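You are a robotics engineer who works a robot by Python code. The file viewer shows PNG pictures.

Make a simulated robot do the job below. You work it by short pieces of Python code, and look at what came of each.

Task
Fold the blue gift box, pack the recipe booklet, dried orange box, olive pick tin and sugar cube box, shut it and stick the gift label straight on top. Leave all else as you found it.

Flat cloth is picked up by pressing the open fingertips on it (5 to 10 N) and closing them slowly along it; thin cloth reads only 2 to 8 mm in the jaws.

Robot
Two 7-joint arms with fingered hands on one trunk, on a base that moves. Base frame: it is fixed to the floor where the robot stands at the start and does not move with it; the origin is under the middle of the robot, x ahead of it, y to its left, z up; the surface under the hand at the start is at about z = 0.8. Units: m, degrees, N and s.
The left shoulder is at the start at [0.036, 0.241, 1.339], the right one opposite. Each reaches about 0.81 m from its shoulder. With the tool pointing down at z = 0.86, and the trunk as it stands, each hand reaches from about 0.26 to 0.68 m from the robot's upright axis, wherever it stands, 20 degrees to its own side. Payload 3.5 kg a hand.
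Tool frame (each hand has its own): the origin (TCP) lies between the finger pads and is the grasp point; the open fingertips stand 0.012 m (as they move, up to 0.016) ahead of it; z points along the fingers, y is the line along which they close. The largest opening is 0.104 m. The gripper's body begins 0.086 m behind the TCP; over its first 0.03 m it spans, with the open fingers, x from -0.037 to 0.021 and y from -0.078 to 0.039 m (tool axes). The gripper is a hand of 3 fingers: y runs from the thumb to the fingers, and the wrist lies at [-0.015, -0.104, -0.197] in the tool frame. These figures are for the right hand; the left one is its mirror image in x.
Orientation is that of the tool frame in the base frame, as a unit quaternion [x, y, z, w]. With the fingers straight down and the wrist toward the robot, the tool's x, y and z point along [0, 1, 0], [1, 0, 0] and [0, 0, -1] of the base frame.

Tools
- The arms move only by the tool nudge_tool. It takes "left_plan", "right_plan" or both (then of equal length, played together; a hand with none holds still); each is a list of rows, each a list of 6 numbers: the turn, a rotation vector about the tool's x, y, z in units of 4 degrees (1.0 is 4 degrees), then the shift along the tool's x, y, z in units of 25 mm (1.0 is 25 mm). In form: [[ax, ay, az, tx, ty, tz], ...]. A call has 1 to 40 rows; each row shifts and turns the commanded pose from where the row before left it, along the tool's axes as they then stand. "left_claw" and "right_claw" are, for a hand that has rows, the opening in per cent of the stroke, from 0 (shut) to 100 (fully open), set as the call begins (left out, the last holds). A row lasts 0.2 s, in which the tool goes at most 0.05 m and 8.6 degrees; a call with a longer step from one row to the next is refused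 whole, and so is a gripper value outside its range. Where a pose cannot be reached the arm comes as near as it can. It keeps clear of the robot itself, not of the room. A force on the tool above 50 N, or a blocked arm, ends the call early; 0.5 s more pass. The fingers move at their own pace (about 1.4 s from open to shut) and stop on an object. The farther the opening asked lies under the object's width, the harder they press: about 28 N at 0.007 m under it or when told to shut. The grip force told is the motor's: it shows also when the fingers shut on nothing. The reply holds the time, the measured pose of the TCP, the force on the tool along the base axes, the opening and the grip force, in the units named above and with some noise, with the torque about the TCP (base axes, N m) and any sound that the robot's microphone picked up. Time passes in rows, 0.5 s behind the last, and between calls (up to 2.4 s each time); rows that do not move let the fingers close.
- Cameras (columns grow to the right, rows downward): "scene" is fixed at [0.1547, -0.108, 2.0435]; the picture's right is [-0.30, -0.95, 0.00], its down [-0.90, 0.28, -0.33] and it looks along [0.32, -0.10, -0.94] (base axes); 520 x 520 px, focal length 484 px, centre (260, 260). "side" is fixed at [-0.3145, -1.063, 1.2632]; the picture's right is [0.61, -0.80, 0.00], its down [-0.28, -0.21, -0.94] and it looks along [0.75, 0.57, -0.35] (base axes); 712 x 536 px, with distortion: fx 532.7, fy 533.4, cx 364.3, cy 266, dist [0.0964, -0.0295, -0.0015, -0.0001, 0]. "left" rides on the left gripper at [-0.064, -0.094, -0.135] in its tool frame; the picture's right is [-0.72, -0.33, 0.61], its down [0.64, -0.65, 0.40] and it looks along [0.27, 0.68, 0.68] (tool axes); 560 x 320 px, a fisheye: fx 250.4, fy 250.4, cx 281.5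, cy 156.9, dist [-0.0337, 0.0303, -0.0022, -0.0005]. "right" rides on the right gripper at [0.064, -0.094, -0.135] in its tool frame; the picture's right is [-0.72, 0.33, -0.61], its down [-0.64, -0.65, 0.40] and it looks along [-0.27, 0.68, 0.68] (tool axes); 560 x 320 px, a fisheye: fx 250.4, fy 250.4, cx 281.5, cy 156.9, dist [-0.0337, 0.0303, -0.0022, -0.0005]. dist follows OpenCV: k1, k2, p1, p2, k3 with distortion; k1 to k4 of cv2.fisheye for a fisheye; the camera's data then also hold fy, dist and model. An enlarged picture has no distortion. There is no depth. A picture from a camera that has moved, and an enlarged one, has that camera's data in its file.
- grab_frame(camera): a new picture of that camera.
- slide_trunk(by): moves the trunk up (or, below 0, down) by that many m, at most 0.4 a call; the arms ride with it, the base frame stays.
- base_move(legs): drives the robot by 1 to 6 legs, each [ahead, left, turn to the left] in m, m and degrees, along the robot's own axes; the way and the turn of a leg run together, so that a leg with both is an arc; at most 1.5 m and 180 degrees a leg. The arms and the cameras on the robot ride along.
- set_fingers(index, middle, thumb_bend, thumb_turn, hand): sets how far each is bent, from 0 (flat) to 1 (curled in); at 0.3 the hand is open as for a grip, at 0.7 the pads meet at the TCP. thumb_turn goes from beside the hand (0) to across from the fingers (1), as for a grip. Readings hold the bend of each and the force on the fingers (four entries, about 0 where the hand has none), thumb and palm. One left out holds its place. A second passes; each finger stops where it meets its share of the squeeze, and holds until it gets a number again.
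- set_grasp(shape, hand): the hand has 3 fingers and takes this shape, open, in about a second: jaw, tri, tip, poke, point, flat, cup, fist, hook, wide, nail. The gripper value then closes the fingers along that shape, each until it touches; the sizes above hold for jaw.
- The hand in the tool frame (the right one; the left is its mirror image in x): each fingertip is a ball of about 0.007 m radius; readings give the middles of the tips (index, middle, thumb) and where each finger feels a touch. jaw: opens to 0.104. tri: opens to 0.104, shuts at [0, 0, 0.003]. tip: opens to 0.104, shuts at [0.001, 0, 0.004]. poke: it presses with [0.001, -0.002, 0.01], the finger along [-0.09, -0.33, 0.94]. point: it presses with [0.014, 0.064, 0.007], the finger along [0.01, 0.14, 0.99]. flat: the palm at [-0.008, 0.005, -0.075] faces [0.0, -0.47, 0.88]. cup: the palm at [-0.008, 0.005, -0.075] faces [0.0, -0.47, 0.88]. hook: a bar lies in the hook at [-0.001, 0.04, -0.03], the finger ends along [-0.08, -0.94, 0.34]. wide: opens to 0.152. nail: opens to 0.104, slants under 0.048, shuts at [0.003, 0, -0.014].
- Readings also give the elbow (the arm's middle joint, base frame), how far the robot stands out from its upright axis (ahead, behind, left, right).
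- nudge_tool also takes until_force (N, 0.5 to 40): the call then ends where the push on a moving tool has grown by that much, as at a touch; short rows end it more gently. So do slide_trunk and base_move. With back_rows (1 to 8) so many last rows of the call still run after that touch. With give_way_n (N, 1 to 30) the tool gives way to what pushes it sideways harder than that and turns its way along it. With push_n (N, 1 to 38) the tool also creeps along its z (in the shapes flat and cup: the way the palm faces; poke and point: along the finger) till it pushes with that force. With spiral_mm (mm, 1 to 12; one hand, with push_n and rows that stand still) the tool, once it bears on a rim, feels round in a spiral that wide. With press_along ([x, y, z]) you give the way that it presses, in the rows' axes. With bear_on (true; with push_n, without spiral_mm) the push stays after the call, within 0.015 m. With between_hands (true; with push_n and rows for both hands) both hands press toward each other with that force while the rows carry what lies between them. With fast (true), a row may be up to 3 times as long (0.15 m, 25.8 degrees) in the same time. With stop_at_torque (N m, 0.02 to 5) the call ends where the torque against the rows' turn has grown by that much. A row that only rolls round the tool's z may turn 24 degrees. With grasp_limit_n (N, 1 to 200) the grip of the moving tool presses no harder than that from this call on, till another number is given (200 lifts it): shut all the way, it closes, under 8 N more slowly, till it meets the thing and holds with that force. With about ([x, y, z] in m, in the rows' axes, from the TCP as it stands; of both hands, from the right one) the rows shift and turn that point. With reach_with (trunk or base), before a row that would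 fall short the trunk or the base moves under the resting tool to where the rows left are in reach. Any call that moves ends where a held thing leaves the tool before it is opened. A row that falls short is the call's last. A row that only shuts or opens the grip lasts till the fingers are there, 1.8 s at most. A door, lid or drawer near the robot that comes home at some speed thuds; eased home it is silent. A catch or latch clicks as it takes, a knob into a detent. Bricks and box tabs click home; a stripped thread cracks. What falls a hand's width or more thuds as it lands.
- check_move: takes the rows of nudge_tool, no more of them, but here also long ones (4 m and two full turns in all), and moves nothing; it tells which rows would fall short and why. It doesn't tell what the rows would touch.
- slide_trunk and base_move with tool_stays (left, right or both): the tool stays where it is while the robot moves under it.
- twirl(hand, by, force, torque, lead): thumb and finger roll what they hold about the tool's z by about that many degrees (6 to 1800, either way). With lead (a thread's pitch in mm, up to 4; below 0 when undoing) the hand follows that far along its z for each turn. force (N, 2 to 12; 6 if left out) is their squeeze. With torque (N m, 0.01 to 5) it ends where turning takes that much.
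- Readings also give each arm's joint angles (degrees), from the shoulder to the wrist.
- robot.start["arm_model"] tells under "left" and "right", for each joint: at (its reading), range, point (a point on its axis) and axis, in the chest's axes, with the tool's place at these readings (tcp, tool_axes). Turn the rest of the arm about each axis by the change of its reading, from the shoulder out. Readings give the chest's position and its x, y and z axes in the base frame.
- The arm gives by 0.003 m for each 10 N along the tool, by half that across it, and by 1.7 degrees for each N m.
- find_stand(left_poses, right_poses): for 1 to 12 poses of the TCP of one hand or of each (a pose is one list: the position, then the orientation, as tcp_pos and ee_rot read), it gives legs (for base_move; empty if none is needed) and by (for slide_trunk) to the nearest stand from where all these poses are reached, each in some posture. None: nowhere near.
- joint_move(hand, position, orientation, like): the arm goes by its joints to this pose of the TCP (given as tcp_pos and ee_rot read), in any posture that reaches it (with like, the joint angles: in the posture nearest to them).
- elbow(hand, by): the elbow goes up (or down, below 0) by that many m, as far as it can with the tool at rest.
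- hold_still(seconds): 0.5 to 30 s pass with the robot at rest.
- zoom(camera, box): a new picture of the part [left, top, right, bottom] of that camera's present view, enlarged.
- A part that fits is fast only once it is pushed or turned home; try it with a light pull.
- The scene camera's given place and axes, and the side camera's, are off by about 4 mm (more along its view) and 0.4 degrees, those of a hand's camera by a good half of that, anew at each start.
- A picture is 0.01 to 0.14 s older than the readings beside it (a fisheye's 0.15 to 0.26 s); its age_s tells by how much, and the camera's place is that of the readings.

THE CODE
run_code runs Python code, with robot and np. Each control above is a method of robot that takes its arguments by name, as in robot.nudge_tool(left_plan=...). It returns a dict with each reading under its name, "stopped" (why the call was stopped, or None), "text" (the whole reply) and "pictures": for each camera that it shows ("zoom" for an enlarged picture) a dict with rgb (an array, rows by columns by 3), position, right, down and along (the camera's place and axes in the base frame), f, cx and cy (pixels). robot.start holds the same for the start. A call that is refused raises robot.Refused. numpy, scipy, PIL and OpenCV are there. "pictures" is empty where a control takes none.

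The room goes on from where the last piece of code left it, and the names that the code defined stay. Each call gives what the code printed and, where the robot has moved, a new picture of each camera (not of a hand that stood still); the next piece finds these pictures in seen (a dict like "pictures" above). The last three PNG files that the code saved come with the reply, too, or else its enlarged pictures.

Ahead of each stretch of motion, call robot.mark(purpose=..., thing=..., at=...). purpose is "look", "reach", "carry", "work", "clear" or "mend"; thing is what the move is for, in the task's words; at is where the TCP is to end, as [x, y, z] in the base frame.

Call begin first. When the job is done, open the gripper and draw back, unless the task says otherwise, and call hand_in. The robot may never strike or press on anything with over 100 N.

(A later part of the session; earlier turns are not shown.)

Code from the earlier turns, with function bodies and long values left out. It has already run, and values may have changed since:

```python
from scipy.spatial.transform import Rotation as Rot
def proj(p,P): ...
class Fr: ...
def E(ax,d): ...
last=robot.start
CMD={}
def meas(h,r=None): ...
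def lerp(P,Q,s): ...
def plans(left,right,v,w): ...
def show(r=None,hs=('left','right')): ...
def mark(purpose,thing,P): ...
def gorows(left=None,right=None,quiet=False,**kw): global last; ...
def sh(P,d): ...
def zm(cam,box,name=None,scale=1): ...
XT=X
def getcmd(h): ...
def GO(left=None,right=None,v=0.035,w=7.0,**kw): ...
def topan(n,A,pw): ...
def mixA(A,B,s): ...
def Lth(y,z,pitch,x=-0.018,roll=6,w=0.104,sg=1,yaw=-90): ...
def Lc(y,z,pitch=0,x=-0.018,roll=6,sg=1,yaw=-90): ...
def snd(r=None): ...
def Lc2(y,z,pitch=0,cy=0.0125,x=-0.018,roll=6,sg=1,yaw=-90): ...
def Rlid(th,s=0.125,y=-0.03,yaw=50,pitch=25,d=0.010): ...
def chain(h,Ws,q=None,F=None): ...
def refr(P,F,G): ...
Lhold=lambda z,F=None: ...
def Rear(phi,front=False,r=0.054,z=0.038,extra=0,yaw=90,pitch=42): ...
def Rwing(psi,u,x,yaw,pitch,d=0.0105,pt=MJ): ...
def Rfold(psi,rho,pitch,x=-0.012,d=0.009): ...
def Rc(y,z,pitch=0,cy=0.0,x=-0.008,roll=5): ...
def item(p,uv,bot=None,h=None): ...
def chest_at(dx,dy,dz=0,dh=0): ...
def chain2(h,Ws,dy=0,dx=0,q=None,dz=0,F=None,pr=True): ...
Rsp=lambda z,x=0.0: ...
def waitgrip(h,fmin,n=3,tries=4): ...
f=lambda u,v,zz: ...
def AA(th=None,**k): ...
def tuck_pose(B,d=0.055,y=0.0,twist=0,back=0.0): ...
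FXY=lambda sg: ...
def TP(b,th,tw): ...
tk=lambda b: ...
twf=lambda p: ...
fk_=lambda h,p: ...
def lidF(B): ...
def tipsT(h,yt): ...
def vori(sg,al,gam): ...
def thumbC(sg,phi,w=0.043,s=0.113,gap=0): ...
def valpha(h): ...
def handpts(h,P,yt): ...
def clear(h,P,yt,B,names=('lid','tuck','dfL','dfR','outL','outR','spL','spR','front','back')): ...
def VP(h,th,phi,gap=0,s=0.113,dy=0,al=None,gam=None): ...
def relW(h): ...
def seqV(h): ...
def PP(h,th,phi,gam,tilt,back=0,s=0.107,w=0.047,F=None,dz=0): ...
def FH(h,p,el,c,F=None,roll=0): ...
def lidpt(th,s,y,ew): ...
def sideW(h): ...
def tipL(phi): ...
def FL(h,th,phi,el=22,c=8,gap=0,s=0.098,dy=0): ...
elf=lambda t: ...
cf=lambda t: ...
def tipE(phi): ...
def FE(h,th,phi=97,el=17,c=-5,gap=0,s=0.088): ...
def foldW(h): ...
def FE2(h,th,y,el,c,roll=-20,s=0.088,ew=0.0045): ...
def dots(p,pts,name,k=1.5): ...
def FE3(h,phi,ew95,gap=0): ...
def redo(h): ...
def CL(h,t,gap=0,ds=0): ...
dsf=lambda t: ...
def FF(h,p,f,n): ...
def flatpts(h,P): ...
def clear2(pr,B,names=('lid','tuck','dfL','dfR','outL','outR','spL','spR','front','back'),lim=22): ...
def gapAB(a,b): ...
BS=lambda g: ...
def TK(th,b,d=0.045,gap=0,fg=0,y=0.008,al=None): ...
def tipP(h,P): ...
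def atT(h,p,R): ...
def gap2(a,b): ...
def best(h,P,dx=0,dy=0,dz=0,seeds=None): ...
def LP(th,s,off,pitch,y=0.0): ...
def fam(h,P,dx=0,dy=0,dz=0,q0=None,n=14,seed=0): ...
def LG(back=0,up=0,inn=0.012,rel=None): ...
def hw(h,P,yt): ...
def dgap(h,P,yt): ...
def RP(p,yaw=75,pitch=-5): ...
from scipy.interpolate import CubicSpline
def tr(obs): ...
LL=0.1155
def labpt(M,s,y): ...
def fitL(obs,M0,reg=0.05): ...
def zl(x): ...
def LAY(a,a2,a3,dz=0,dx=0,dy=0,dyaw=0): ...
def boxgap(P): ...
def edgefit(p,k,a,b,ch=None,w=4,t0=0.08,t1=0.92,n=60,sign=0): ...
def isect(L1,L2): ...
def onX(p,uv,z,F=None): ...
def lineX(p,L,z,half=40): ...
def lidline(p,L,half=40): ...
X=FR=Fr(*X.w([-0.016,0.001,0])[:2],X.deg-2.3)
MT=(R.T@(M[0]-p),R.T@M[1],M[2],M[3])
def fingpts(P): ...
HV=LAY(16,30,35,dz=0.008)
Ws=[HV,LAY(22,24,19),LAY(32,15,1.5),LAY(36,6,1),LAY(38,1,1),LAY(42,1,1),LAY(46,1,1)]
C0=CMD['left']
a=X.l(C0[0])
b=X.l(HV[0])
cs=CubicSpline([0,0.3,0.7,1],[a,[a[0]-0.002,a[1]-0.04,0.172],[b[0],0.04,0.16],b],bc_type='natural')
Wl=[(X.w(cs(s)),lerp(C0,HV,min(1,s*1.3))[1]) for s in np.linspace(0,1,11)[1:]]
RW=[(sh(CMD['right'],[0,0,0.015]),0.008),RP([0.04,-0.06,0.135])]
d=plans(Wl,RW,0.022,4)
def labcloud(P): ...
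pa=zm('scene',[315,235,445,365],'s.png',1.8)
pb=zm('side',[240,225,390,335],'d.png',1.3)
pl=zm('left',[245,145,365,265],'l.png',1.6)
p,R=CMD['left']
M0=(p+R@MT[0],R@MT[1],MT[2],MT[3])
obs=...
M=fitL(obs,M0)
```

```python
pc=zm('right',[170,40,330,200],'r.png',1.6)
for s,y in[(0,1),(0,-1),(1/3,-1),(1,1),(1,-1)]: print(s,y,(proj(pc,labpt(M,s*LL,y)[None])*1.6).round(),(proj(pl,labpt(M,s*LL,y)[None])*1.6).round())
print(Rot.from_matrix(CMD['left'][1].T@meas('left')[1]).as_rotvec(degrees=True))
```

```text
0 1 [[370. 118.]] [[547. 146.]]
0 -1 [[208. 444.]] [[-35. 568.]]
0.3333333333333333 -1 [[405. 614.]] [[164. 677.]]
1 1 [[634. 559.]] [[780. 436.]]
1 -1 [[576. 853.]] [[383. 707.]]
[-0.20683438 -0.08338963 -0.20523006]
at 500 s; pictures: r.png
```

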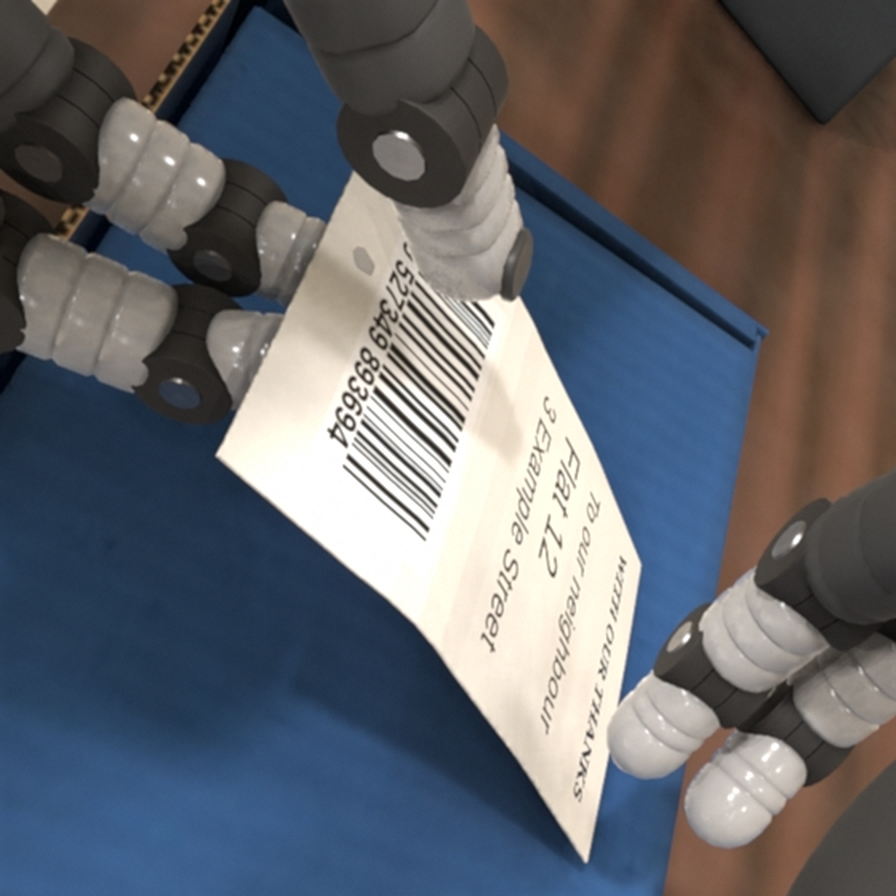

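```python
MT=(R.T@(M[0]-p),R.T@M[1],M[2],M[3])
k_=dict(dyaw=0.0)
LWs=[LAY(19.7,33.6,37.5,dz=0.004),LAY(21,32,33),LAY(27,22,16),LAY(34,11,2),LAY(42,2,1)]
print([boxgap(P) for P in LWs])
RWs=[RP([0.039,-0.045,0.13]),RP([0.037,-0.020,0.103])]
d=plans(LWs,RWs,0.007,2.2)
def lpts(P):
    a=handpts('left',P,0.0145);return a
print([gap2(lpts(a),handpts('right',b,0.035)) for a,b in zip(d['left'],d['right'])])
print([gap2(lpts(LWs[-1]),handpts('right',RP([x,y,0.089]),0.035)) for x,y in[(0.037,-0.02),(0.012,-0.02),(0.006,-0.02),(0.0,-0.02),(0.0,0.005),(0.0,-0.045)]])
chain('left',LWs,F=XT)
mark('mend','gift label',LWs[-1])
r=GO(left=LWs,right=RWs,v=0.007,w=2.2,hold=1);snd()
pa=zm('scene',[315,235,445,365],'s.png',1.8)
pb=zm('side',[240,225,390,335],'d.png',1.3)
pc=zm('right',[150,70,330,250],'r.png',1.5)
```

```text
[[np.float64(28.9), np.float64(31.5)], [np.float64(23.3), np.float64(26.1)], [np.float64(14.8), np.float64(17.4)], [np.float64(5.6), np.float64(6.8)], [np.float64(6.8), np.float64(6.4)]]
[51, 49, 49, 50, 50, 49, 43, 37, 31, 25, 20, 15]
[19, 9, 8, 7, -14, 11]
[0.043 0.119 0.147] [  80.    3. -100.  111. -135.  103.  112.] 0.0 0.0 [[-0.03, 0.34, 0.35], [-0.1, 0.07, 0.32]]
[0.041 0.119 0.141] [  79.    3. -101.  110. -134.  102.  111.] 0.0 0.0 [[-0.03, 0.34, 0.35], [-0.09, 0.07, 0.31]]
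[0.035 0.119 0.127] [  78.    3.  -99.  108. -130.  101.  108.] 0.0 0.0 [[-0.03, 0.35, 0.34], [-0.08, 0.07, 0.31]]
[0.034 0.119 0.114] [  77.    4.  -96.  104. -124.   99.  103.] 0.0 0.0 [[-0.03, 0.35, 0.33], [-0.06, 0.07, 0.31]]
[0.037 0.119 0.11 ] [  76.    4.  -93.   99. -117.   98.   96.] 0.0 0.0 [[-0.03, 0.35, 0.33], [-0.03, 0.07, 0.32]]
t 503.2 stopped: None []
  l p [-0.0388 -0.0143  0.1123] ypr [176.8 -44.3 -11.5] err [0.8 1.3 2.3] F [-0.2 -0.5 -0.3] w 0.0125 g 0.1 ff [0.4, 0.0, 0.0, 0.0, 0.0, 0.1] q [77, 4, -92, 99, -116, 98, 96]
     tips [[-0.0466, -0.0072, 0.1008], [-0.0457, -0.0241, 0.0982], [-0.026, -0.0138, 0.1201]] [('left_touch', [[-0.0076, 0.0078, 0.0036], None, None])]
  r p [ 0.0256 -0.0533  0.1098] ypr [75.1 -4.7 -0.1] err [ 0.4 -0.8 -0.5] F [-0.  -1.   0.1] w 0.0783 g 0.1 ff [0.0, 0.0, 0.1, 0.0, 0.1, 0.1] q [90, 29, -105, 95, 86, -41, -6]
     tips [[0.0294, -0.0177, 0.1028], [0.0462, -0.023, 0.1025], [0.015, -0.1091, 0.1123]] []
{} []
at 503 s; pictures: scene, right, left, side, s.png, d.png, r.png
```

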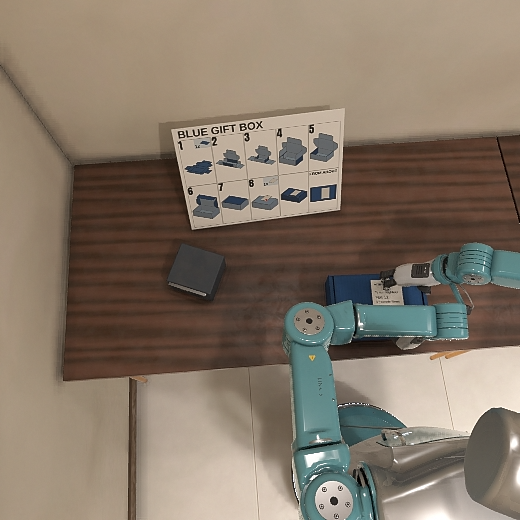

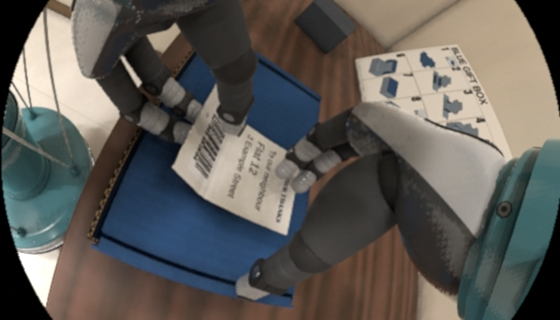

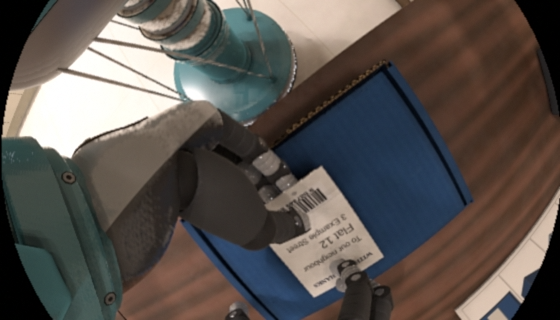

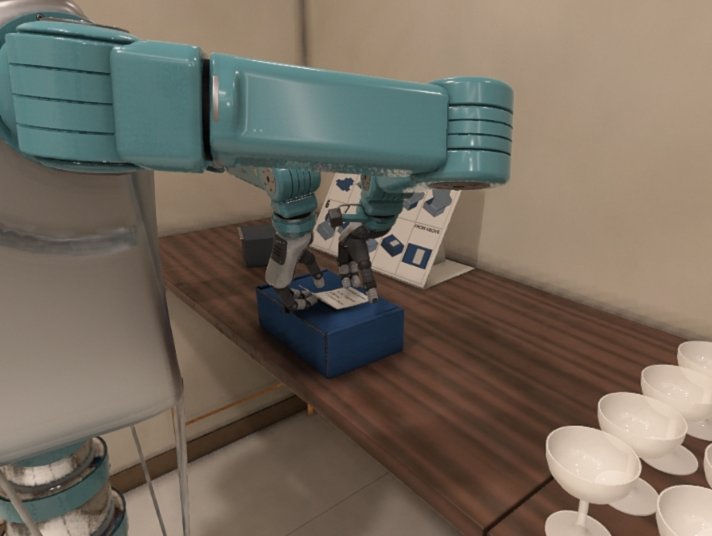

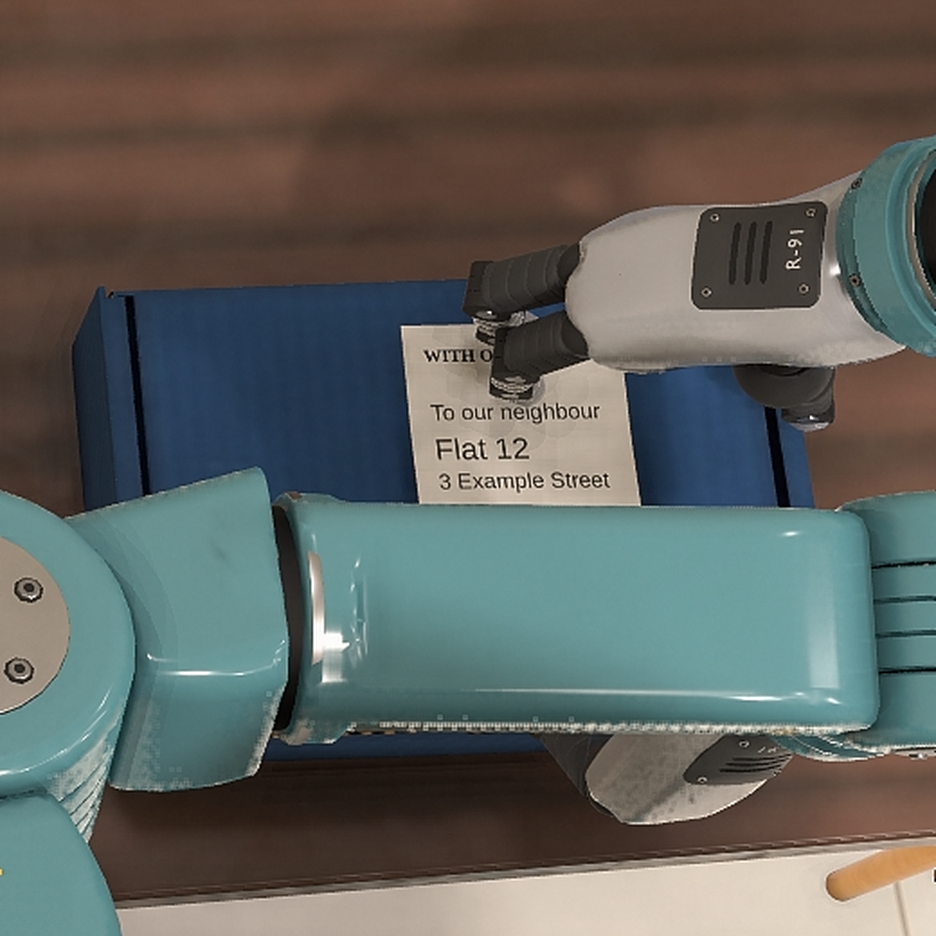

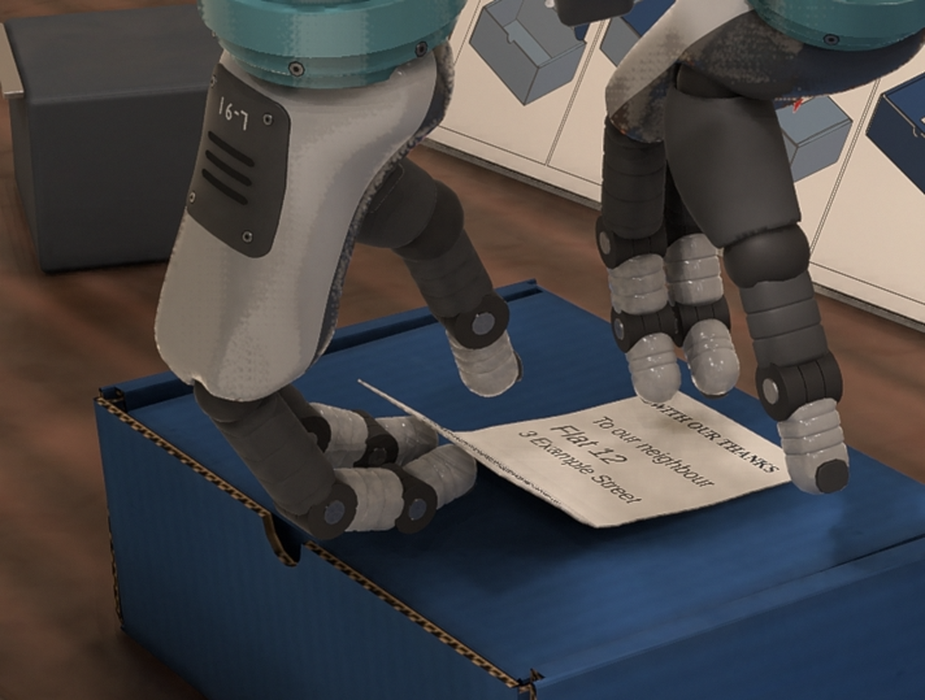

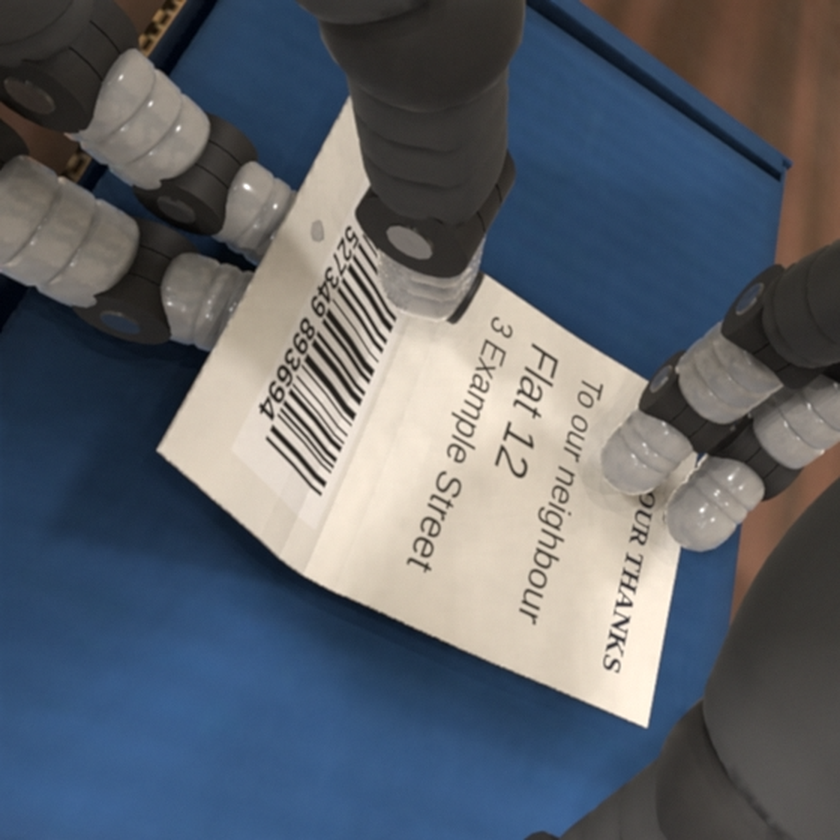

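```python
pl=zm('left',[250,150,420,320],'l.png',1.5)
print('scene far',lineX(pa,edgefit(pa,1.8,(402,326),(470,324)),0.0828),'left',lineX(pa,edgefit(pa,1.8,(402,326),(418,500)),0.084),'right',lineX(pa,edgefit(pa,1.8,(625,378),(640,503)),0.084))
print('rcam far',lineX(pc,edgefit(pc,1.5,(679,550),(647,727)),0.0828),'lid back',lineX(pc,edgefit(pc,1.5,(735,600),(712,700),ch=[-1,0,1]),0.0825),lineX(pc,edgefit(pc,1.5,(786,180),(775,262),ch=[-1,0,1]),0.0825))
p,R=CMD['left'];M0=(p+R@MT[0],R@MT[1],-38,-1)
obs=[(pa,1.8,(1,1),(402,326),1),(pb,1.3,(0,1),(358,380),1),(pb,1.3,(1/3,-1),(600,527),1),(pc,1.5,(0,-1),(156,451),.5),(pc,1.5,(1/3,-1),(298,571),.5),(pc,1.5,(1,-1),(647,727),.5),(pc,1.5,(1/3,1),(484,273),.5)]
M=fitL(obs,M0);print(Rot.from_matrix(X.R.T@M[1]).as_euler('ZYX',degrees=True).round(1),[X.l(labpt(M,s*LL,y)).round(4).tolist() for s,y in[(0,1),(0,-1),(1/3,1),(1/3,-1),(1,1),(1,-1)]])
```

```text
scene far (array([0.0589, 0.0046, 0.0828]), np.float64(-0.23), np.float64(0.15)) left (array([0.0279, 0.0177, 0.084 ]), np.float64(-0.96), np.float64(0.2)) right (array([ 0.0136, -0.0589,  0.084 ]), np.float64(-0.46), np.float64(0.21))
rcam far (array([ 0.0606, -0.041 ,  0.0828]), np.float64(-1.13), np.float64(0.07)) lid back (array([ 0.0767, -0.0377,  0.0825]), np.float64(-11.08), np.float64(0.56)) (array([0.0775, 0.0964, 0.0825]), np.float64(0.05), np.float64(0.2))
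res [1.4 1.1 0.6 0.2 1.  1.8 4.3] bends -46.3 32.4
[-1.1 33.   2.6] [[-0.046, 0.0198, 0.1089], [-0.0493, -0.0571, 0.106], [-0.0137, 0.0192, 0.0879], [-0.017, -0.0577, 0.085], [0.0601, 0.0162, 0.084], [0.0568, -0.0607, 0.0811]]
at 503 s; pictures: l.png
```

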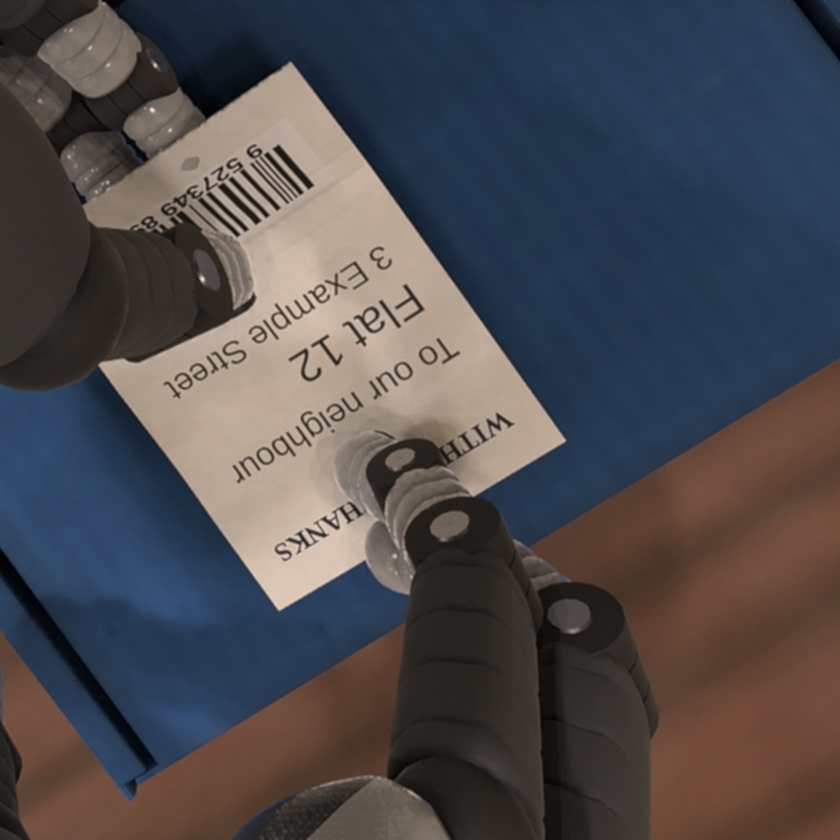

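```python
a=onX(pl,np.array([565,440])/1.5,0.0828);b=onX(pl,np.array([280,609])/1.5,0.0828);print(a.round(4),b.round(4),np.degrees(np.arctan2(b[0]-a[0],a[1]-b[1])))
print(lineX(pl,edgefit(pl,1.5,(565,440),(480,490)),0.0828),lineX(pl,edgefit(pl,1.5,(362,560),(280,609)),0.0828))
a=onX(pl,np.array([839,359])/1.5,0.0825);b=onX(pl,np.array([152,775])/1.5,0.0825);print(a.round(4),b.round(4),np.degrees(np.arctan2(b[0]-a[0],a[1]-b[1])))
print(lineX(pl,edgefit(pl,1.5,(839,359),(540,540),ch=[-1,0,1]),0.0825),lineX(pl,edgefit(pl,1.5,(400,625),(160,770),ch=[-1,0,1]),0.0825))
print('scene lid back',lineX(pa,edgefit(pa,1.8,(140,296),(460,281),ch=[-1,0,1]),0.0825))
pz=zm('scene',[360,270,410,320],'s.png',1.8)
```

```text
[0.0578 0.0166 0.0828] [ 0.0557 -0.0582  0.0828] -1.6153307373298553
(array([0.0579, 0.0058, 0.0828]), np.float64(-1.33), np.float64(0.04)) (array([ 0.0563, -0.0471,  0.0828]), np.float64(-1.62), np.float64(0.04))
[0.0744 0.0725 0.0825] [ 0.0729 -0.108   0.0825] -0.48401737933095235
(array([0.0741, 0.0371, 0.0825]), np.float64(-0.35), np.float64(0.1)) (array([ 0.0734, -0.0709,  0.0825]), np.float64(-0.28), np.float64(0.12))
scene lid back (array([0.0757, 0.0507, 0.0825]), np.float64(0.01), np.float64(0.2))
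at 503 s; pictures: s.png
```

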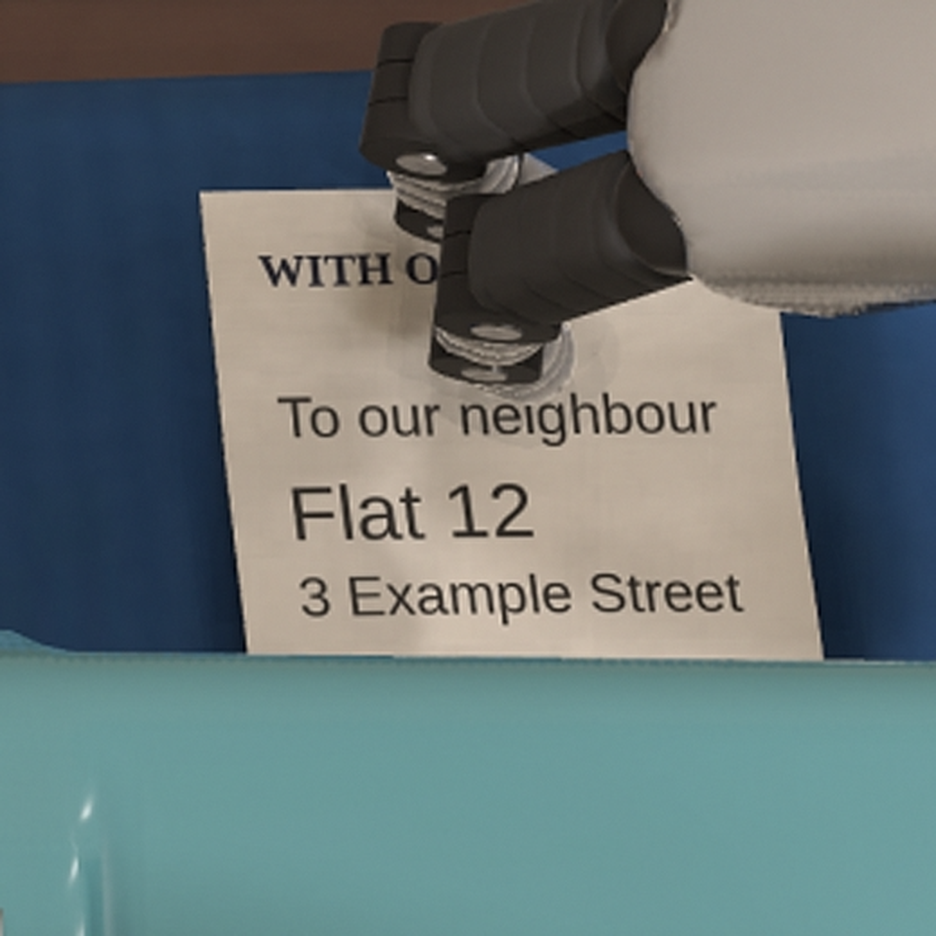

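```python
C0=CMD['left'];Rz=E('z',1.2);P=(C0[0]+X.R@[-0.0015,-0.0003,-0.0025],Rz@C0[1])
mark('mend','gift label',P)
r=GO(left=[P],right=[RP([0.036,-0.0195,0.0945])],v=0.004,w=0.7,hold=1)
pl=zm('left',[250,150,420,320],'l.png',1.5)
pb=zm('side',[240,225,390,335],'d.png',1.3)
```

```text
t 504.5 stopped: None []
  l p [-0.0403 -0.0161  0.1093] ypr [177.6 -44.4 -11.6] err [ 0.8 -0.2  1.8] F [-0.1  1.9  0. ] w 0.0125 g 0.0 ff [0.5, 0.1, 0.1, 0.0, 0.0, 0.0] q [76, 4, -93, 99, -117, 98, 98]
     tips [[-0.0482, -0.0091, 0.0978], [-0.0471, -0.0259, 0.0952], [-0.0276, -0.0154, 0.1171]] [('left_touch', [[-0.0067, 0.0076, 0.0033], None, None])]
  r p [ 0.0244 -0.052   0.101 ] ypr [75.1 -4.7 -0.1] err [ 0.2  0.1 -0.8] F [ 1.  -0.7 -0.2] w 0.0783 g 0.0 ff [0.0, 0.1, 0.1, 0.0, 0.0, 0.0] q [89, 29, -105, 95, 86, -40, -6]
     tips [[0.0282, -0.0164, 0.094], [0.045, -0.0216, 0.0937], [0.0138, -0.1077, 0.1035]] []
at 504 s; pictures: scene, right, left, side, l.png, d.png
```

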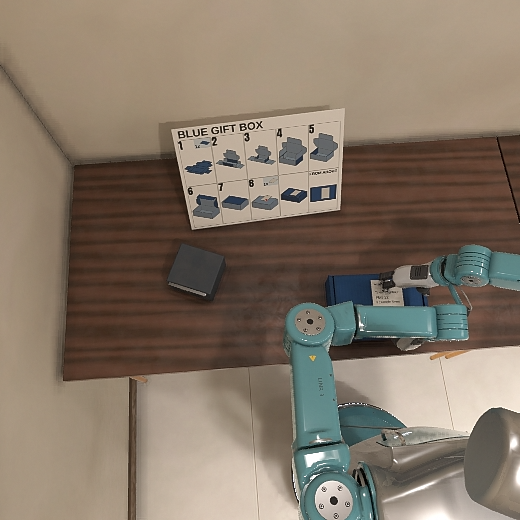

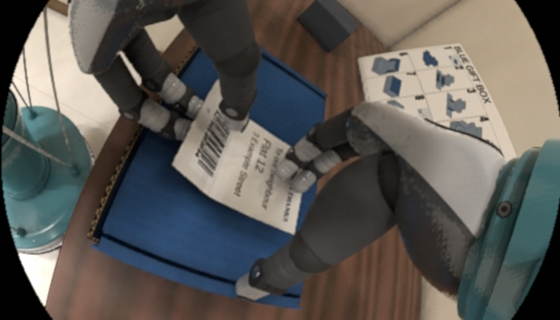

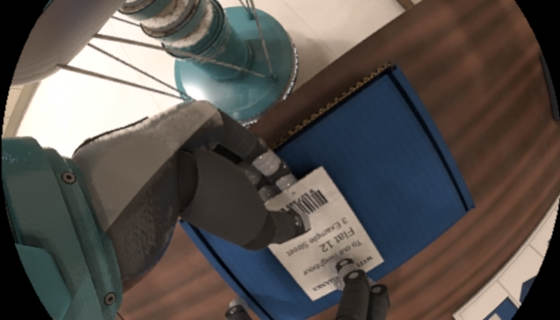

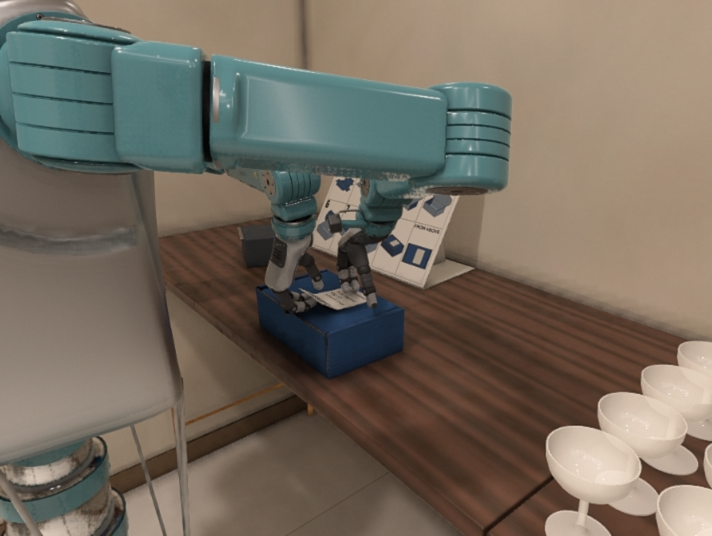

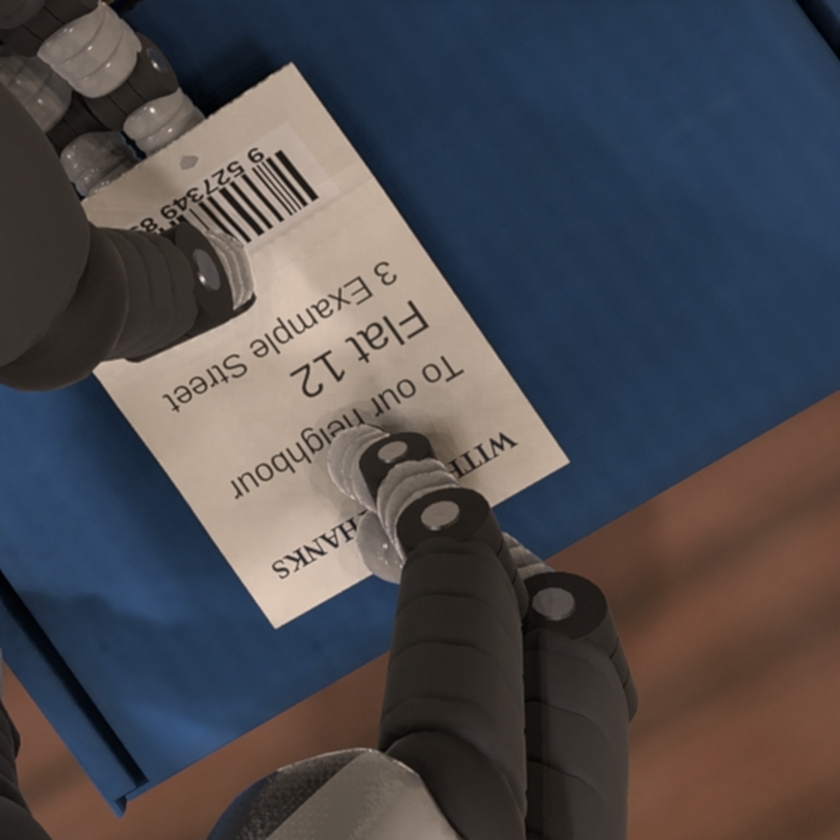

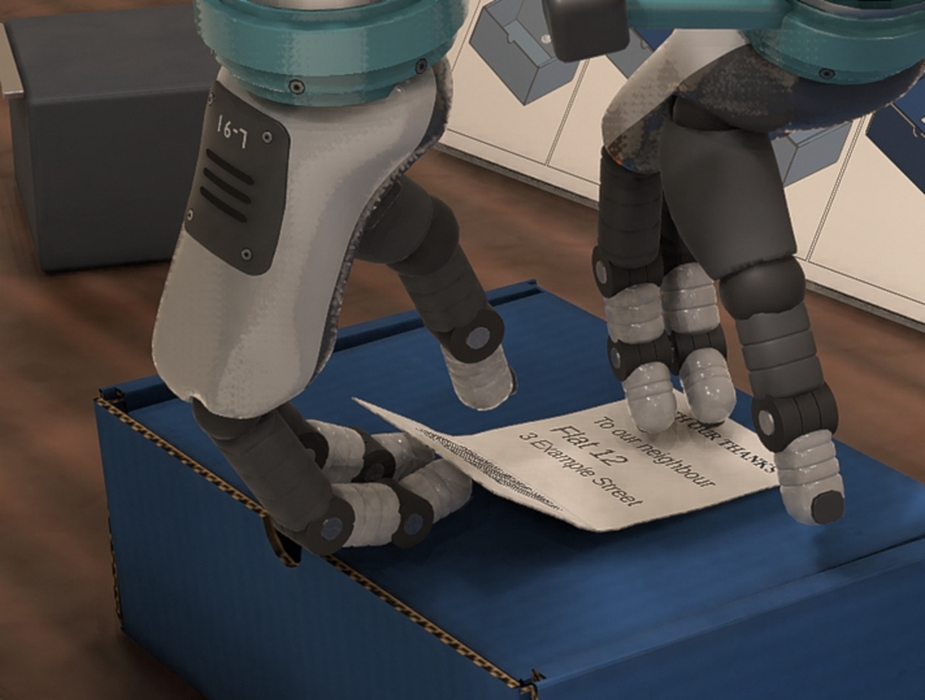

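```python
a=onX(pl,np.array([569,462])/1.5,0.0828);b=onX(pl,np.array([276,628])/1.5,0.0828);print(a.round(4),b.round(4),np.degrees(np.arctan2(b[0]-a[0],a[1]-b[1])))
print(lineX(pl,edgefit(pl,1.5,(569,462),(498,502)),0.0828),lineX(pl,edgefit(pl,1.5,(360,580),(276,628)),0.0828))
print(lineX(pl,edgefit(pl,1.5,(839,394),(560,553),ch=[-1,0,1]),0.0825),lineX(pl,edgefit(pl,1.5,(385,653),(150,790),ch=[-1,0,1]),0.0825))
pa=zm('scene',[315,235,445,365],'s.png',1.8)
print('scene far',lineX(pa,edgefit(pa,1.8,(402,327),(465,325)),0.0828),'left',lineX(pa,edgefit(pa,1.8,(402,326),(417,500)),0.083),'right',lineX(pa,edgefit(pa,1.8,(625,378),(639,503)),0.083))
```

```text
[0.0581 0.0151 0.0828] [ 0.0561 -0.0605  0.0828] -1.5511246301875588
(array([0.0582, 0.0062, 0.0828]), np.float64(-1.21), np.float64(0.05)) (array([ 0.0566, -0.0494,  0.0828]), np.float64(-1.52), np.float64(0.04))
(array([0.0745, 0.0361, 0.0825]), np.float64(-0.35), np.float64(0.11)) (array([ 0.0738, -0.0756,  0.0825]), np.float64(-0.36), np.float64(0.1))
scene far (array([0.0587, 0.0054, 0.0828]), np.float64(-1.65), np.float64(0.07)) left (array([0.0278, 0.0172, 0.083 ]), np.float64(-0.78), np.float64(0.17)) right (array([ 0.0149, -0.0596,  0.083 ]), np.float64(-0.72), np.float64(0.2))
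at 504 s; pictures: s.png
```

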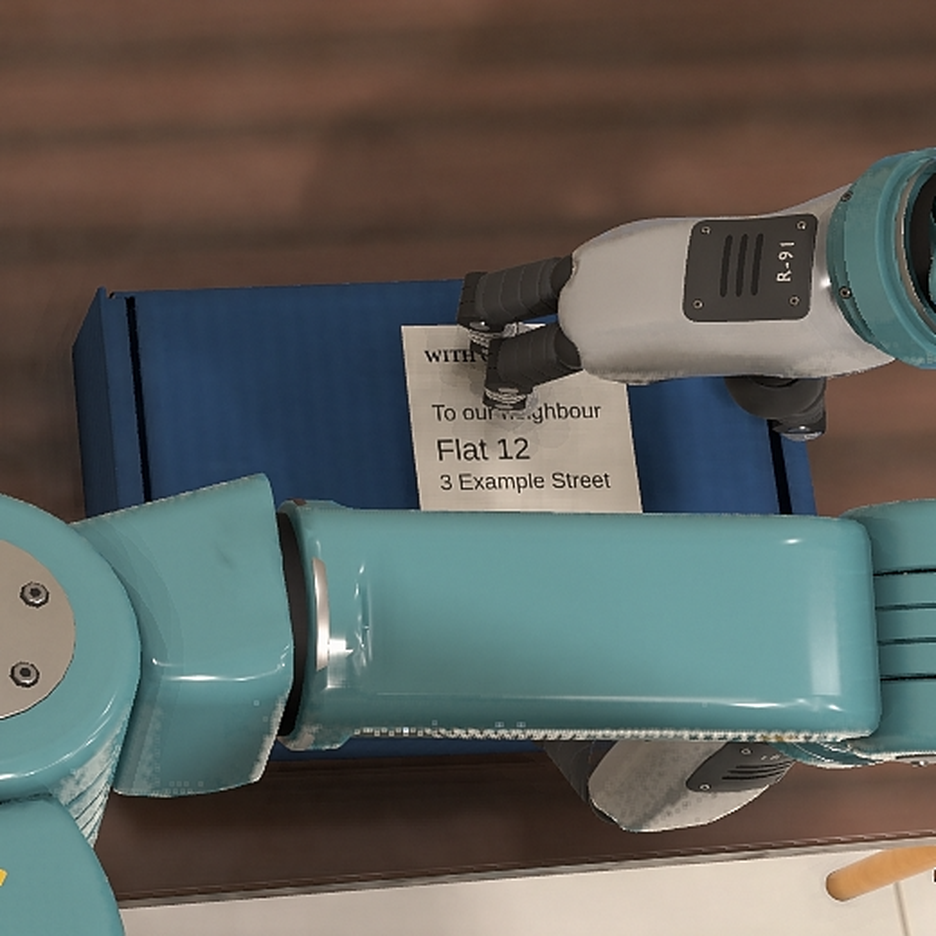

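```python
mark('work','gift label',RP([0.007,-0.0195,0.088]))
gorows(right=[CMD['right']]*8,push_n=10);snd();CMD['right']=getcmd('right')
C=CMD['right']
gorows(right=[sh(C,X.R@[-0.029*s,0,0]) for s in np.linspace(0,1,8)],push_n=5);CMD['right']=getcmd('right')
gorows(right=[CMD['right']]*6,push_n=12,bear_on=True);snd();show(hs=('left',))
pl=zm('left',[250,150,420,320],'l.png',1.5)
pb=zm('side',[240,225,390,335],'d.png',1.3)
```

```text
t 506.2 stopped: None []
  r p [ 0.0246 -0.0511  0.0953] ypr [75.2 -4.  -0.1] err [0. 0. 0.] F [-0.7  0.3  9.6] w 0.0771 g 5.0 ff [5.1, 4.7, 0.0, 0.1, 0.0, 0.0] q [88, 29, -105, 94, 86, -39, -7]
     tips [[0.0266, -0.0169, 0.0884], [0.0451, -0.0203, 0.0904], [0.0142, -0.1069, 0.0971]] [('right_touch', [[0.0095, 0.0365, 0.0107], [-0.0104, 0.0345, 0.0106], None])]
{} []
t 508.3 stopped: None []
  r p [-0.0033 -0.0534  0.0944] ypr [75.1 -4.6 -0.2] err [0. 0. 0.] F [0.7 0.1 2.8] w 0.0783 g 1.3 ff [0.1, 3.2, 0.1, 0.0, 0.0, 0.0] q [88, 31, -106, 102, 78, -39, 2]
     tips [[-0.0, -0.0183, 0.0877], [0.0172, -0.0227, 0.0891], [-0.0138, -0.1091, 0.0967]] [('right_touch', [None, [-0.0124, 0.0343, 0.011], None])]
t 509.7 stopped: None []
  r p [-0.0043 -0.0524  0.0936] ypr [75.1 -3.9 -0.1] err [0. 0. 0.] F [ 1.2 -0.4 11. ] w 0.0773 g 6.1 ff [6.1, 5.8, 0.0, 0.0, 0.0, 0.1] q [88, 31, -106, 102, 78, -39, 2]
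     tips [[-0.0012, -0.0175, 0.0884], [0.0159, -0.0233, 0.0882], [-0.0148, -0.1082, 0.0953]] [('right_touch', [[0.0097, 0.0366, 0.0113], [-0.011, 0.0329, 0.0105], None])]
{} []
t 509.7 stopped: None []
  l p [-0.0417 -0.0156  0.1087] ypr [177.6 -44.3 -11.4] err [-0.6  0.3  1.2] F [-0.8  0.4 -0.2] w 0.0123 g 0.1 ff [0.0, 0.0, 0.0, 0.1, 0.0, 0.0] q [76, 4, -93, 98, -117, 98, 98]
     tips [[-0.049, -0.0091, 0.0975], [-0.0485, -0.0254, 0.0946], [-0.029, -0.0148, 0.1165]] []
at 510 s; pictures: scene, right, side, l.png, d.png
```

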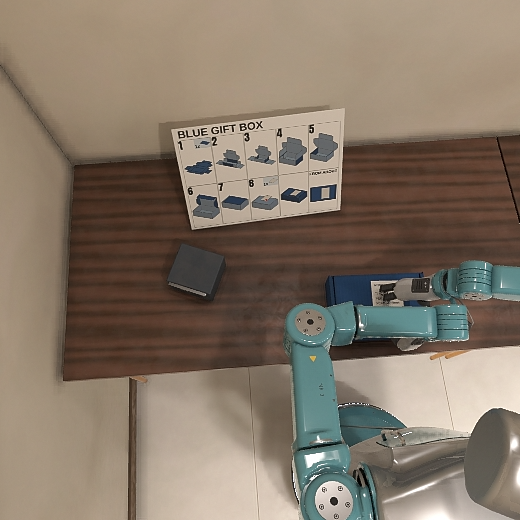

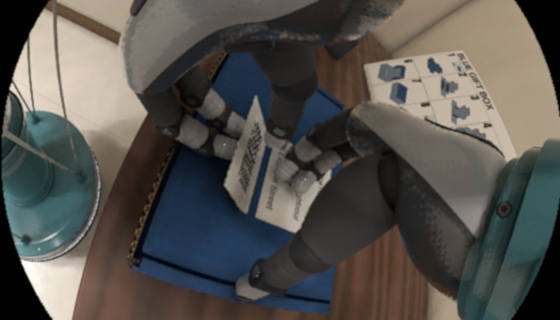

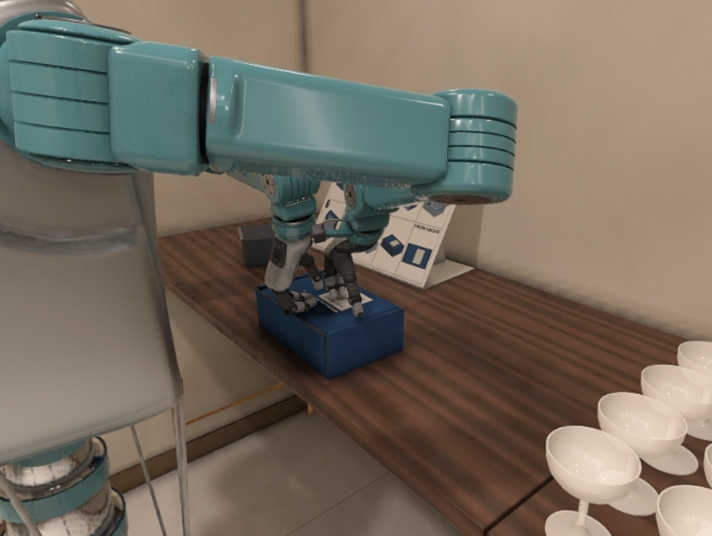

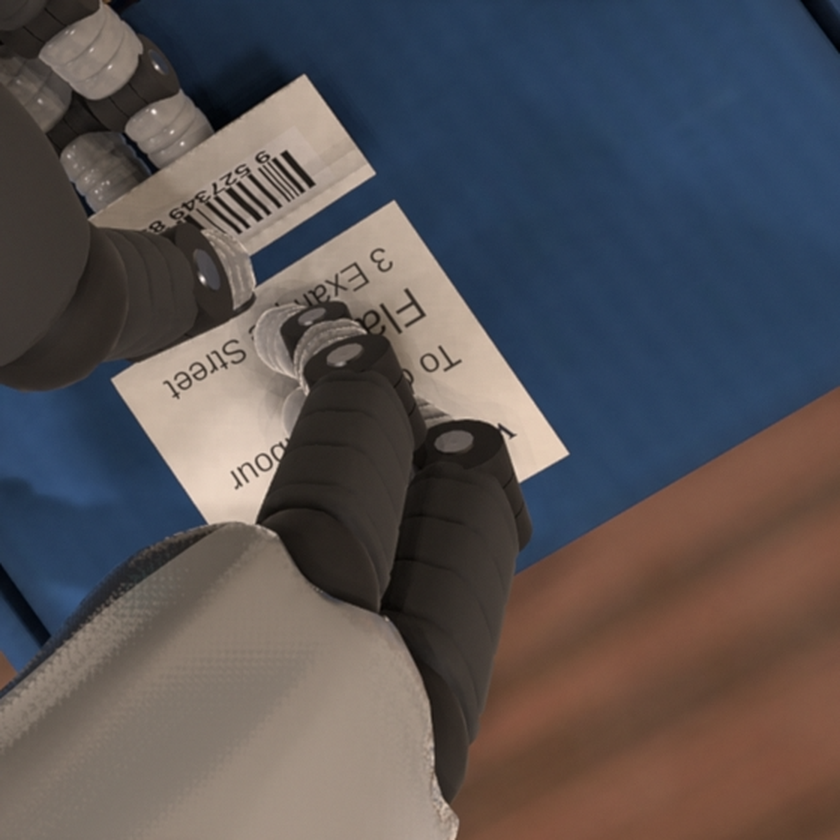

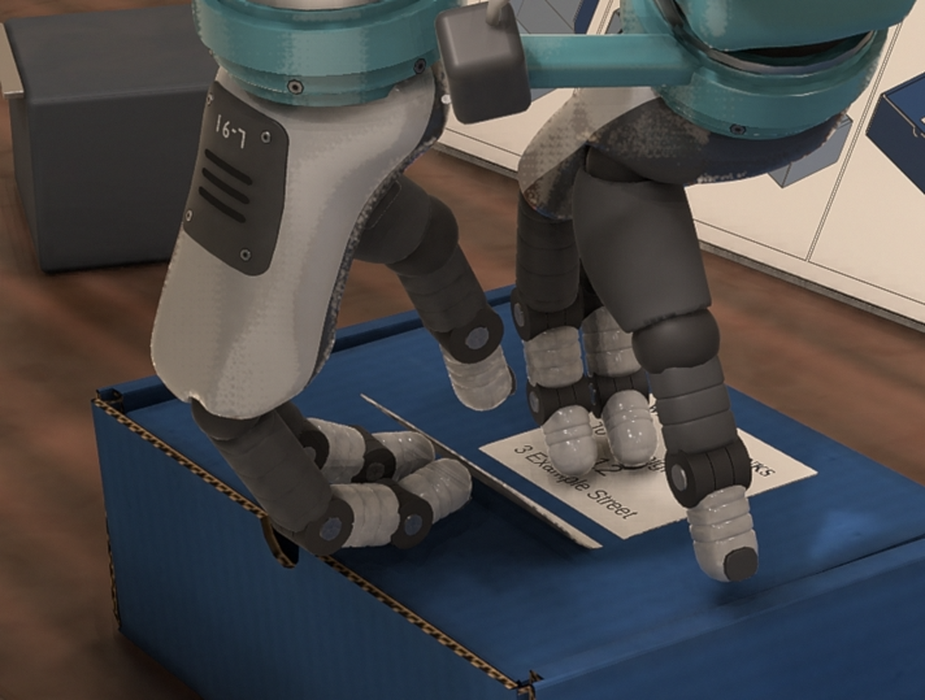

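```python
print(last['text'][:1500])
for nm,uv in[('FL',(569,454)),('midL',(395,201)),('midR',(111,379)),('nearL hinge',(374,174))]: print(nm,onX(pl,np.array(uv)/1.5,0.0815).round(4))
for nm,uv in[('FR',(818,472)),('midL',(479,448)),('midR',(624,538)),('near R hinge',(601,546))]: print(nm,onX(pb,np.array(uv)/1.3,0.0815).round(4))
print('NL',X.l(tr([(pl,1.5,(305,74)),(pb,1.3,(361,395))])[0]).round(4),tr([(pl,1.5,(305,74)),(pb,1.3,(361,395))])[1])
print('midL',X.l(tr([(pl,1.5,(395,201)),(pb,1.3,(479,448))])[0]).round(4),'midR',X.l(tr([(pl,1.5,(111,379)),(pb,1.3,(624,538))])[0]).round(4))
pc=zm('right',[200,85,350,235],'r.png',1.6)
pb2=zm('side',[290,275,380,325],'d.png',1.3)
pl2=zm('left',[275,155,365,245],'l.png',1.6)
```

```text
time_s: 509.7
left_tcp_pos: [0.2951, -0.4881, 0.9087]
left_ee_rot: [-0.572, 0.723, -0.249, 0.295]
left_ft_force: [-0.7, 0.6, -0.2]
left_mean force: [-0.1, 0.02, -0.13]
left_torque: [-0.02, -0.05, 0.05]
left_gripper_width: 0.0123
left_gripper_force: 0.1
left_shape: jaw
left_bend: [0.65, 0.65, 0.65, 1.0]
left_finger forces: [0.0, 0.0, 0.0, 0.1, 0.0, 0.0]
left_fingertips: [[-0.0055, 0.0132, 0.0039], [0.011, 0.0144, 0.0035], [-0.0006, -0.0145, 0.0035]]
left_joint angles: [76.2, 3.8, -92.8, 98.5, -116.8, 98.2, 97.5]
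left_elbow: [0.285, -0.2486, 1.1313]
right_tcp_pos: [0.3213, -0.5336, 0.8936]
right_ee_rot: [0.263, 0.964, -0.033, -0.008]
right_ft_force: [1.1, -0.7, 11.0]
right_mean force: [0.69, -0.43, 10.04]
right_still pressing with: 12
right_torque: [0.33, -0.23, -0.02]
right_gripper_width: 0.0773
right_gripper_force: 6.1
right_shape: fingers
right_bend: [0.49, 0.5, 0.34, 1.0]
right_finger forces: [6.1, 5.8, 0.0, 0.0, 0.0, 0.1]
right_fingertips: [[0.006, 0.0348, 0.0028], [-0.012, 0.0336, 0.0032], [-0.0042, -0.0566, 0.0022]]
right_touch: [[0.0097, 0.0366, 0.0113], [-0.011, 0.0329, 0.0105], -]
right_joint angles: [88.0, 30.9, -106.1, 101.5, 77.7, -38.6, 1.6]
right_elbow: [0.1352, -0.8387, 1.1897]
right joints allow a turn about the tool's z of: [20.0, -130.0]
trunk travel left (down, up): [-0.332, 0.422]
robot x, y, heading: [-0.1023, -0.3985, -12.9]
stands out: [0.483, 0.24, 0.301, 0.439]
chest position: [-0.0643, -0.4062, 1.2374]
chest axes: [[0.9696, -0.2219, -0.1029], [0.2231,
FL [0.0574 0.0163 0.0815]
midL [-0.01    0.018   0.0815]
midR [-0.012  -0.0578  0.0815]
nearL hinge [-0.0174  0.0177  0.0815]
FR [ 0.0573 -0.059   0.0815]
midL [-0.0114  0.0137  0.0815]
midR [-0.0125 -0.0621  0.0815]
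near R hinge [-0.0205 -0.0626  0.0815]
NL [-0.0473  0.0185  0.1055] [np.float64(0.3), np.float64(0.3)]
midL [-0.009   0.0178  0.0793] midR [-0.0109 -0.0589  0.0795]
at 510 s; pictures: r.png, d.png, l.png
```

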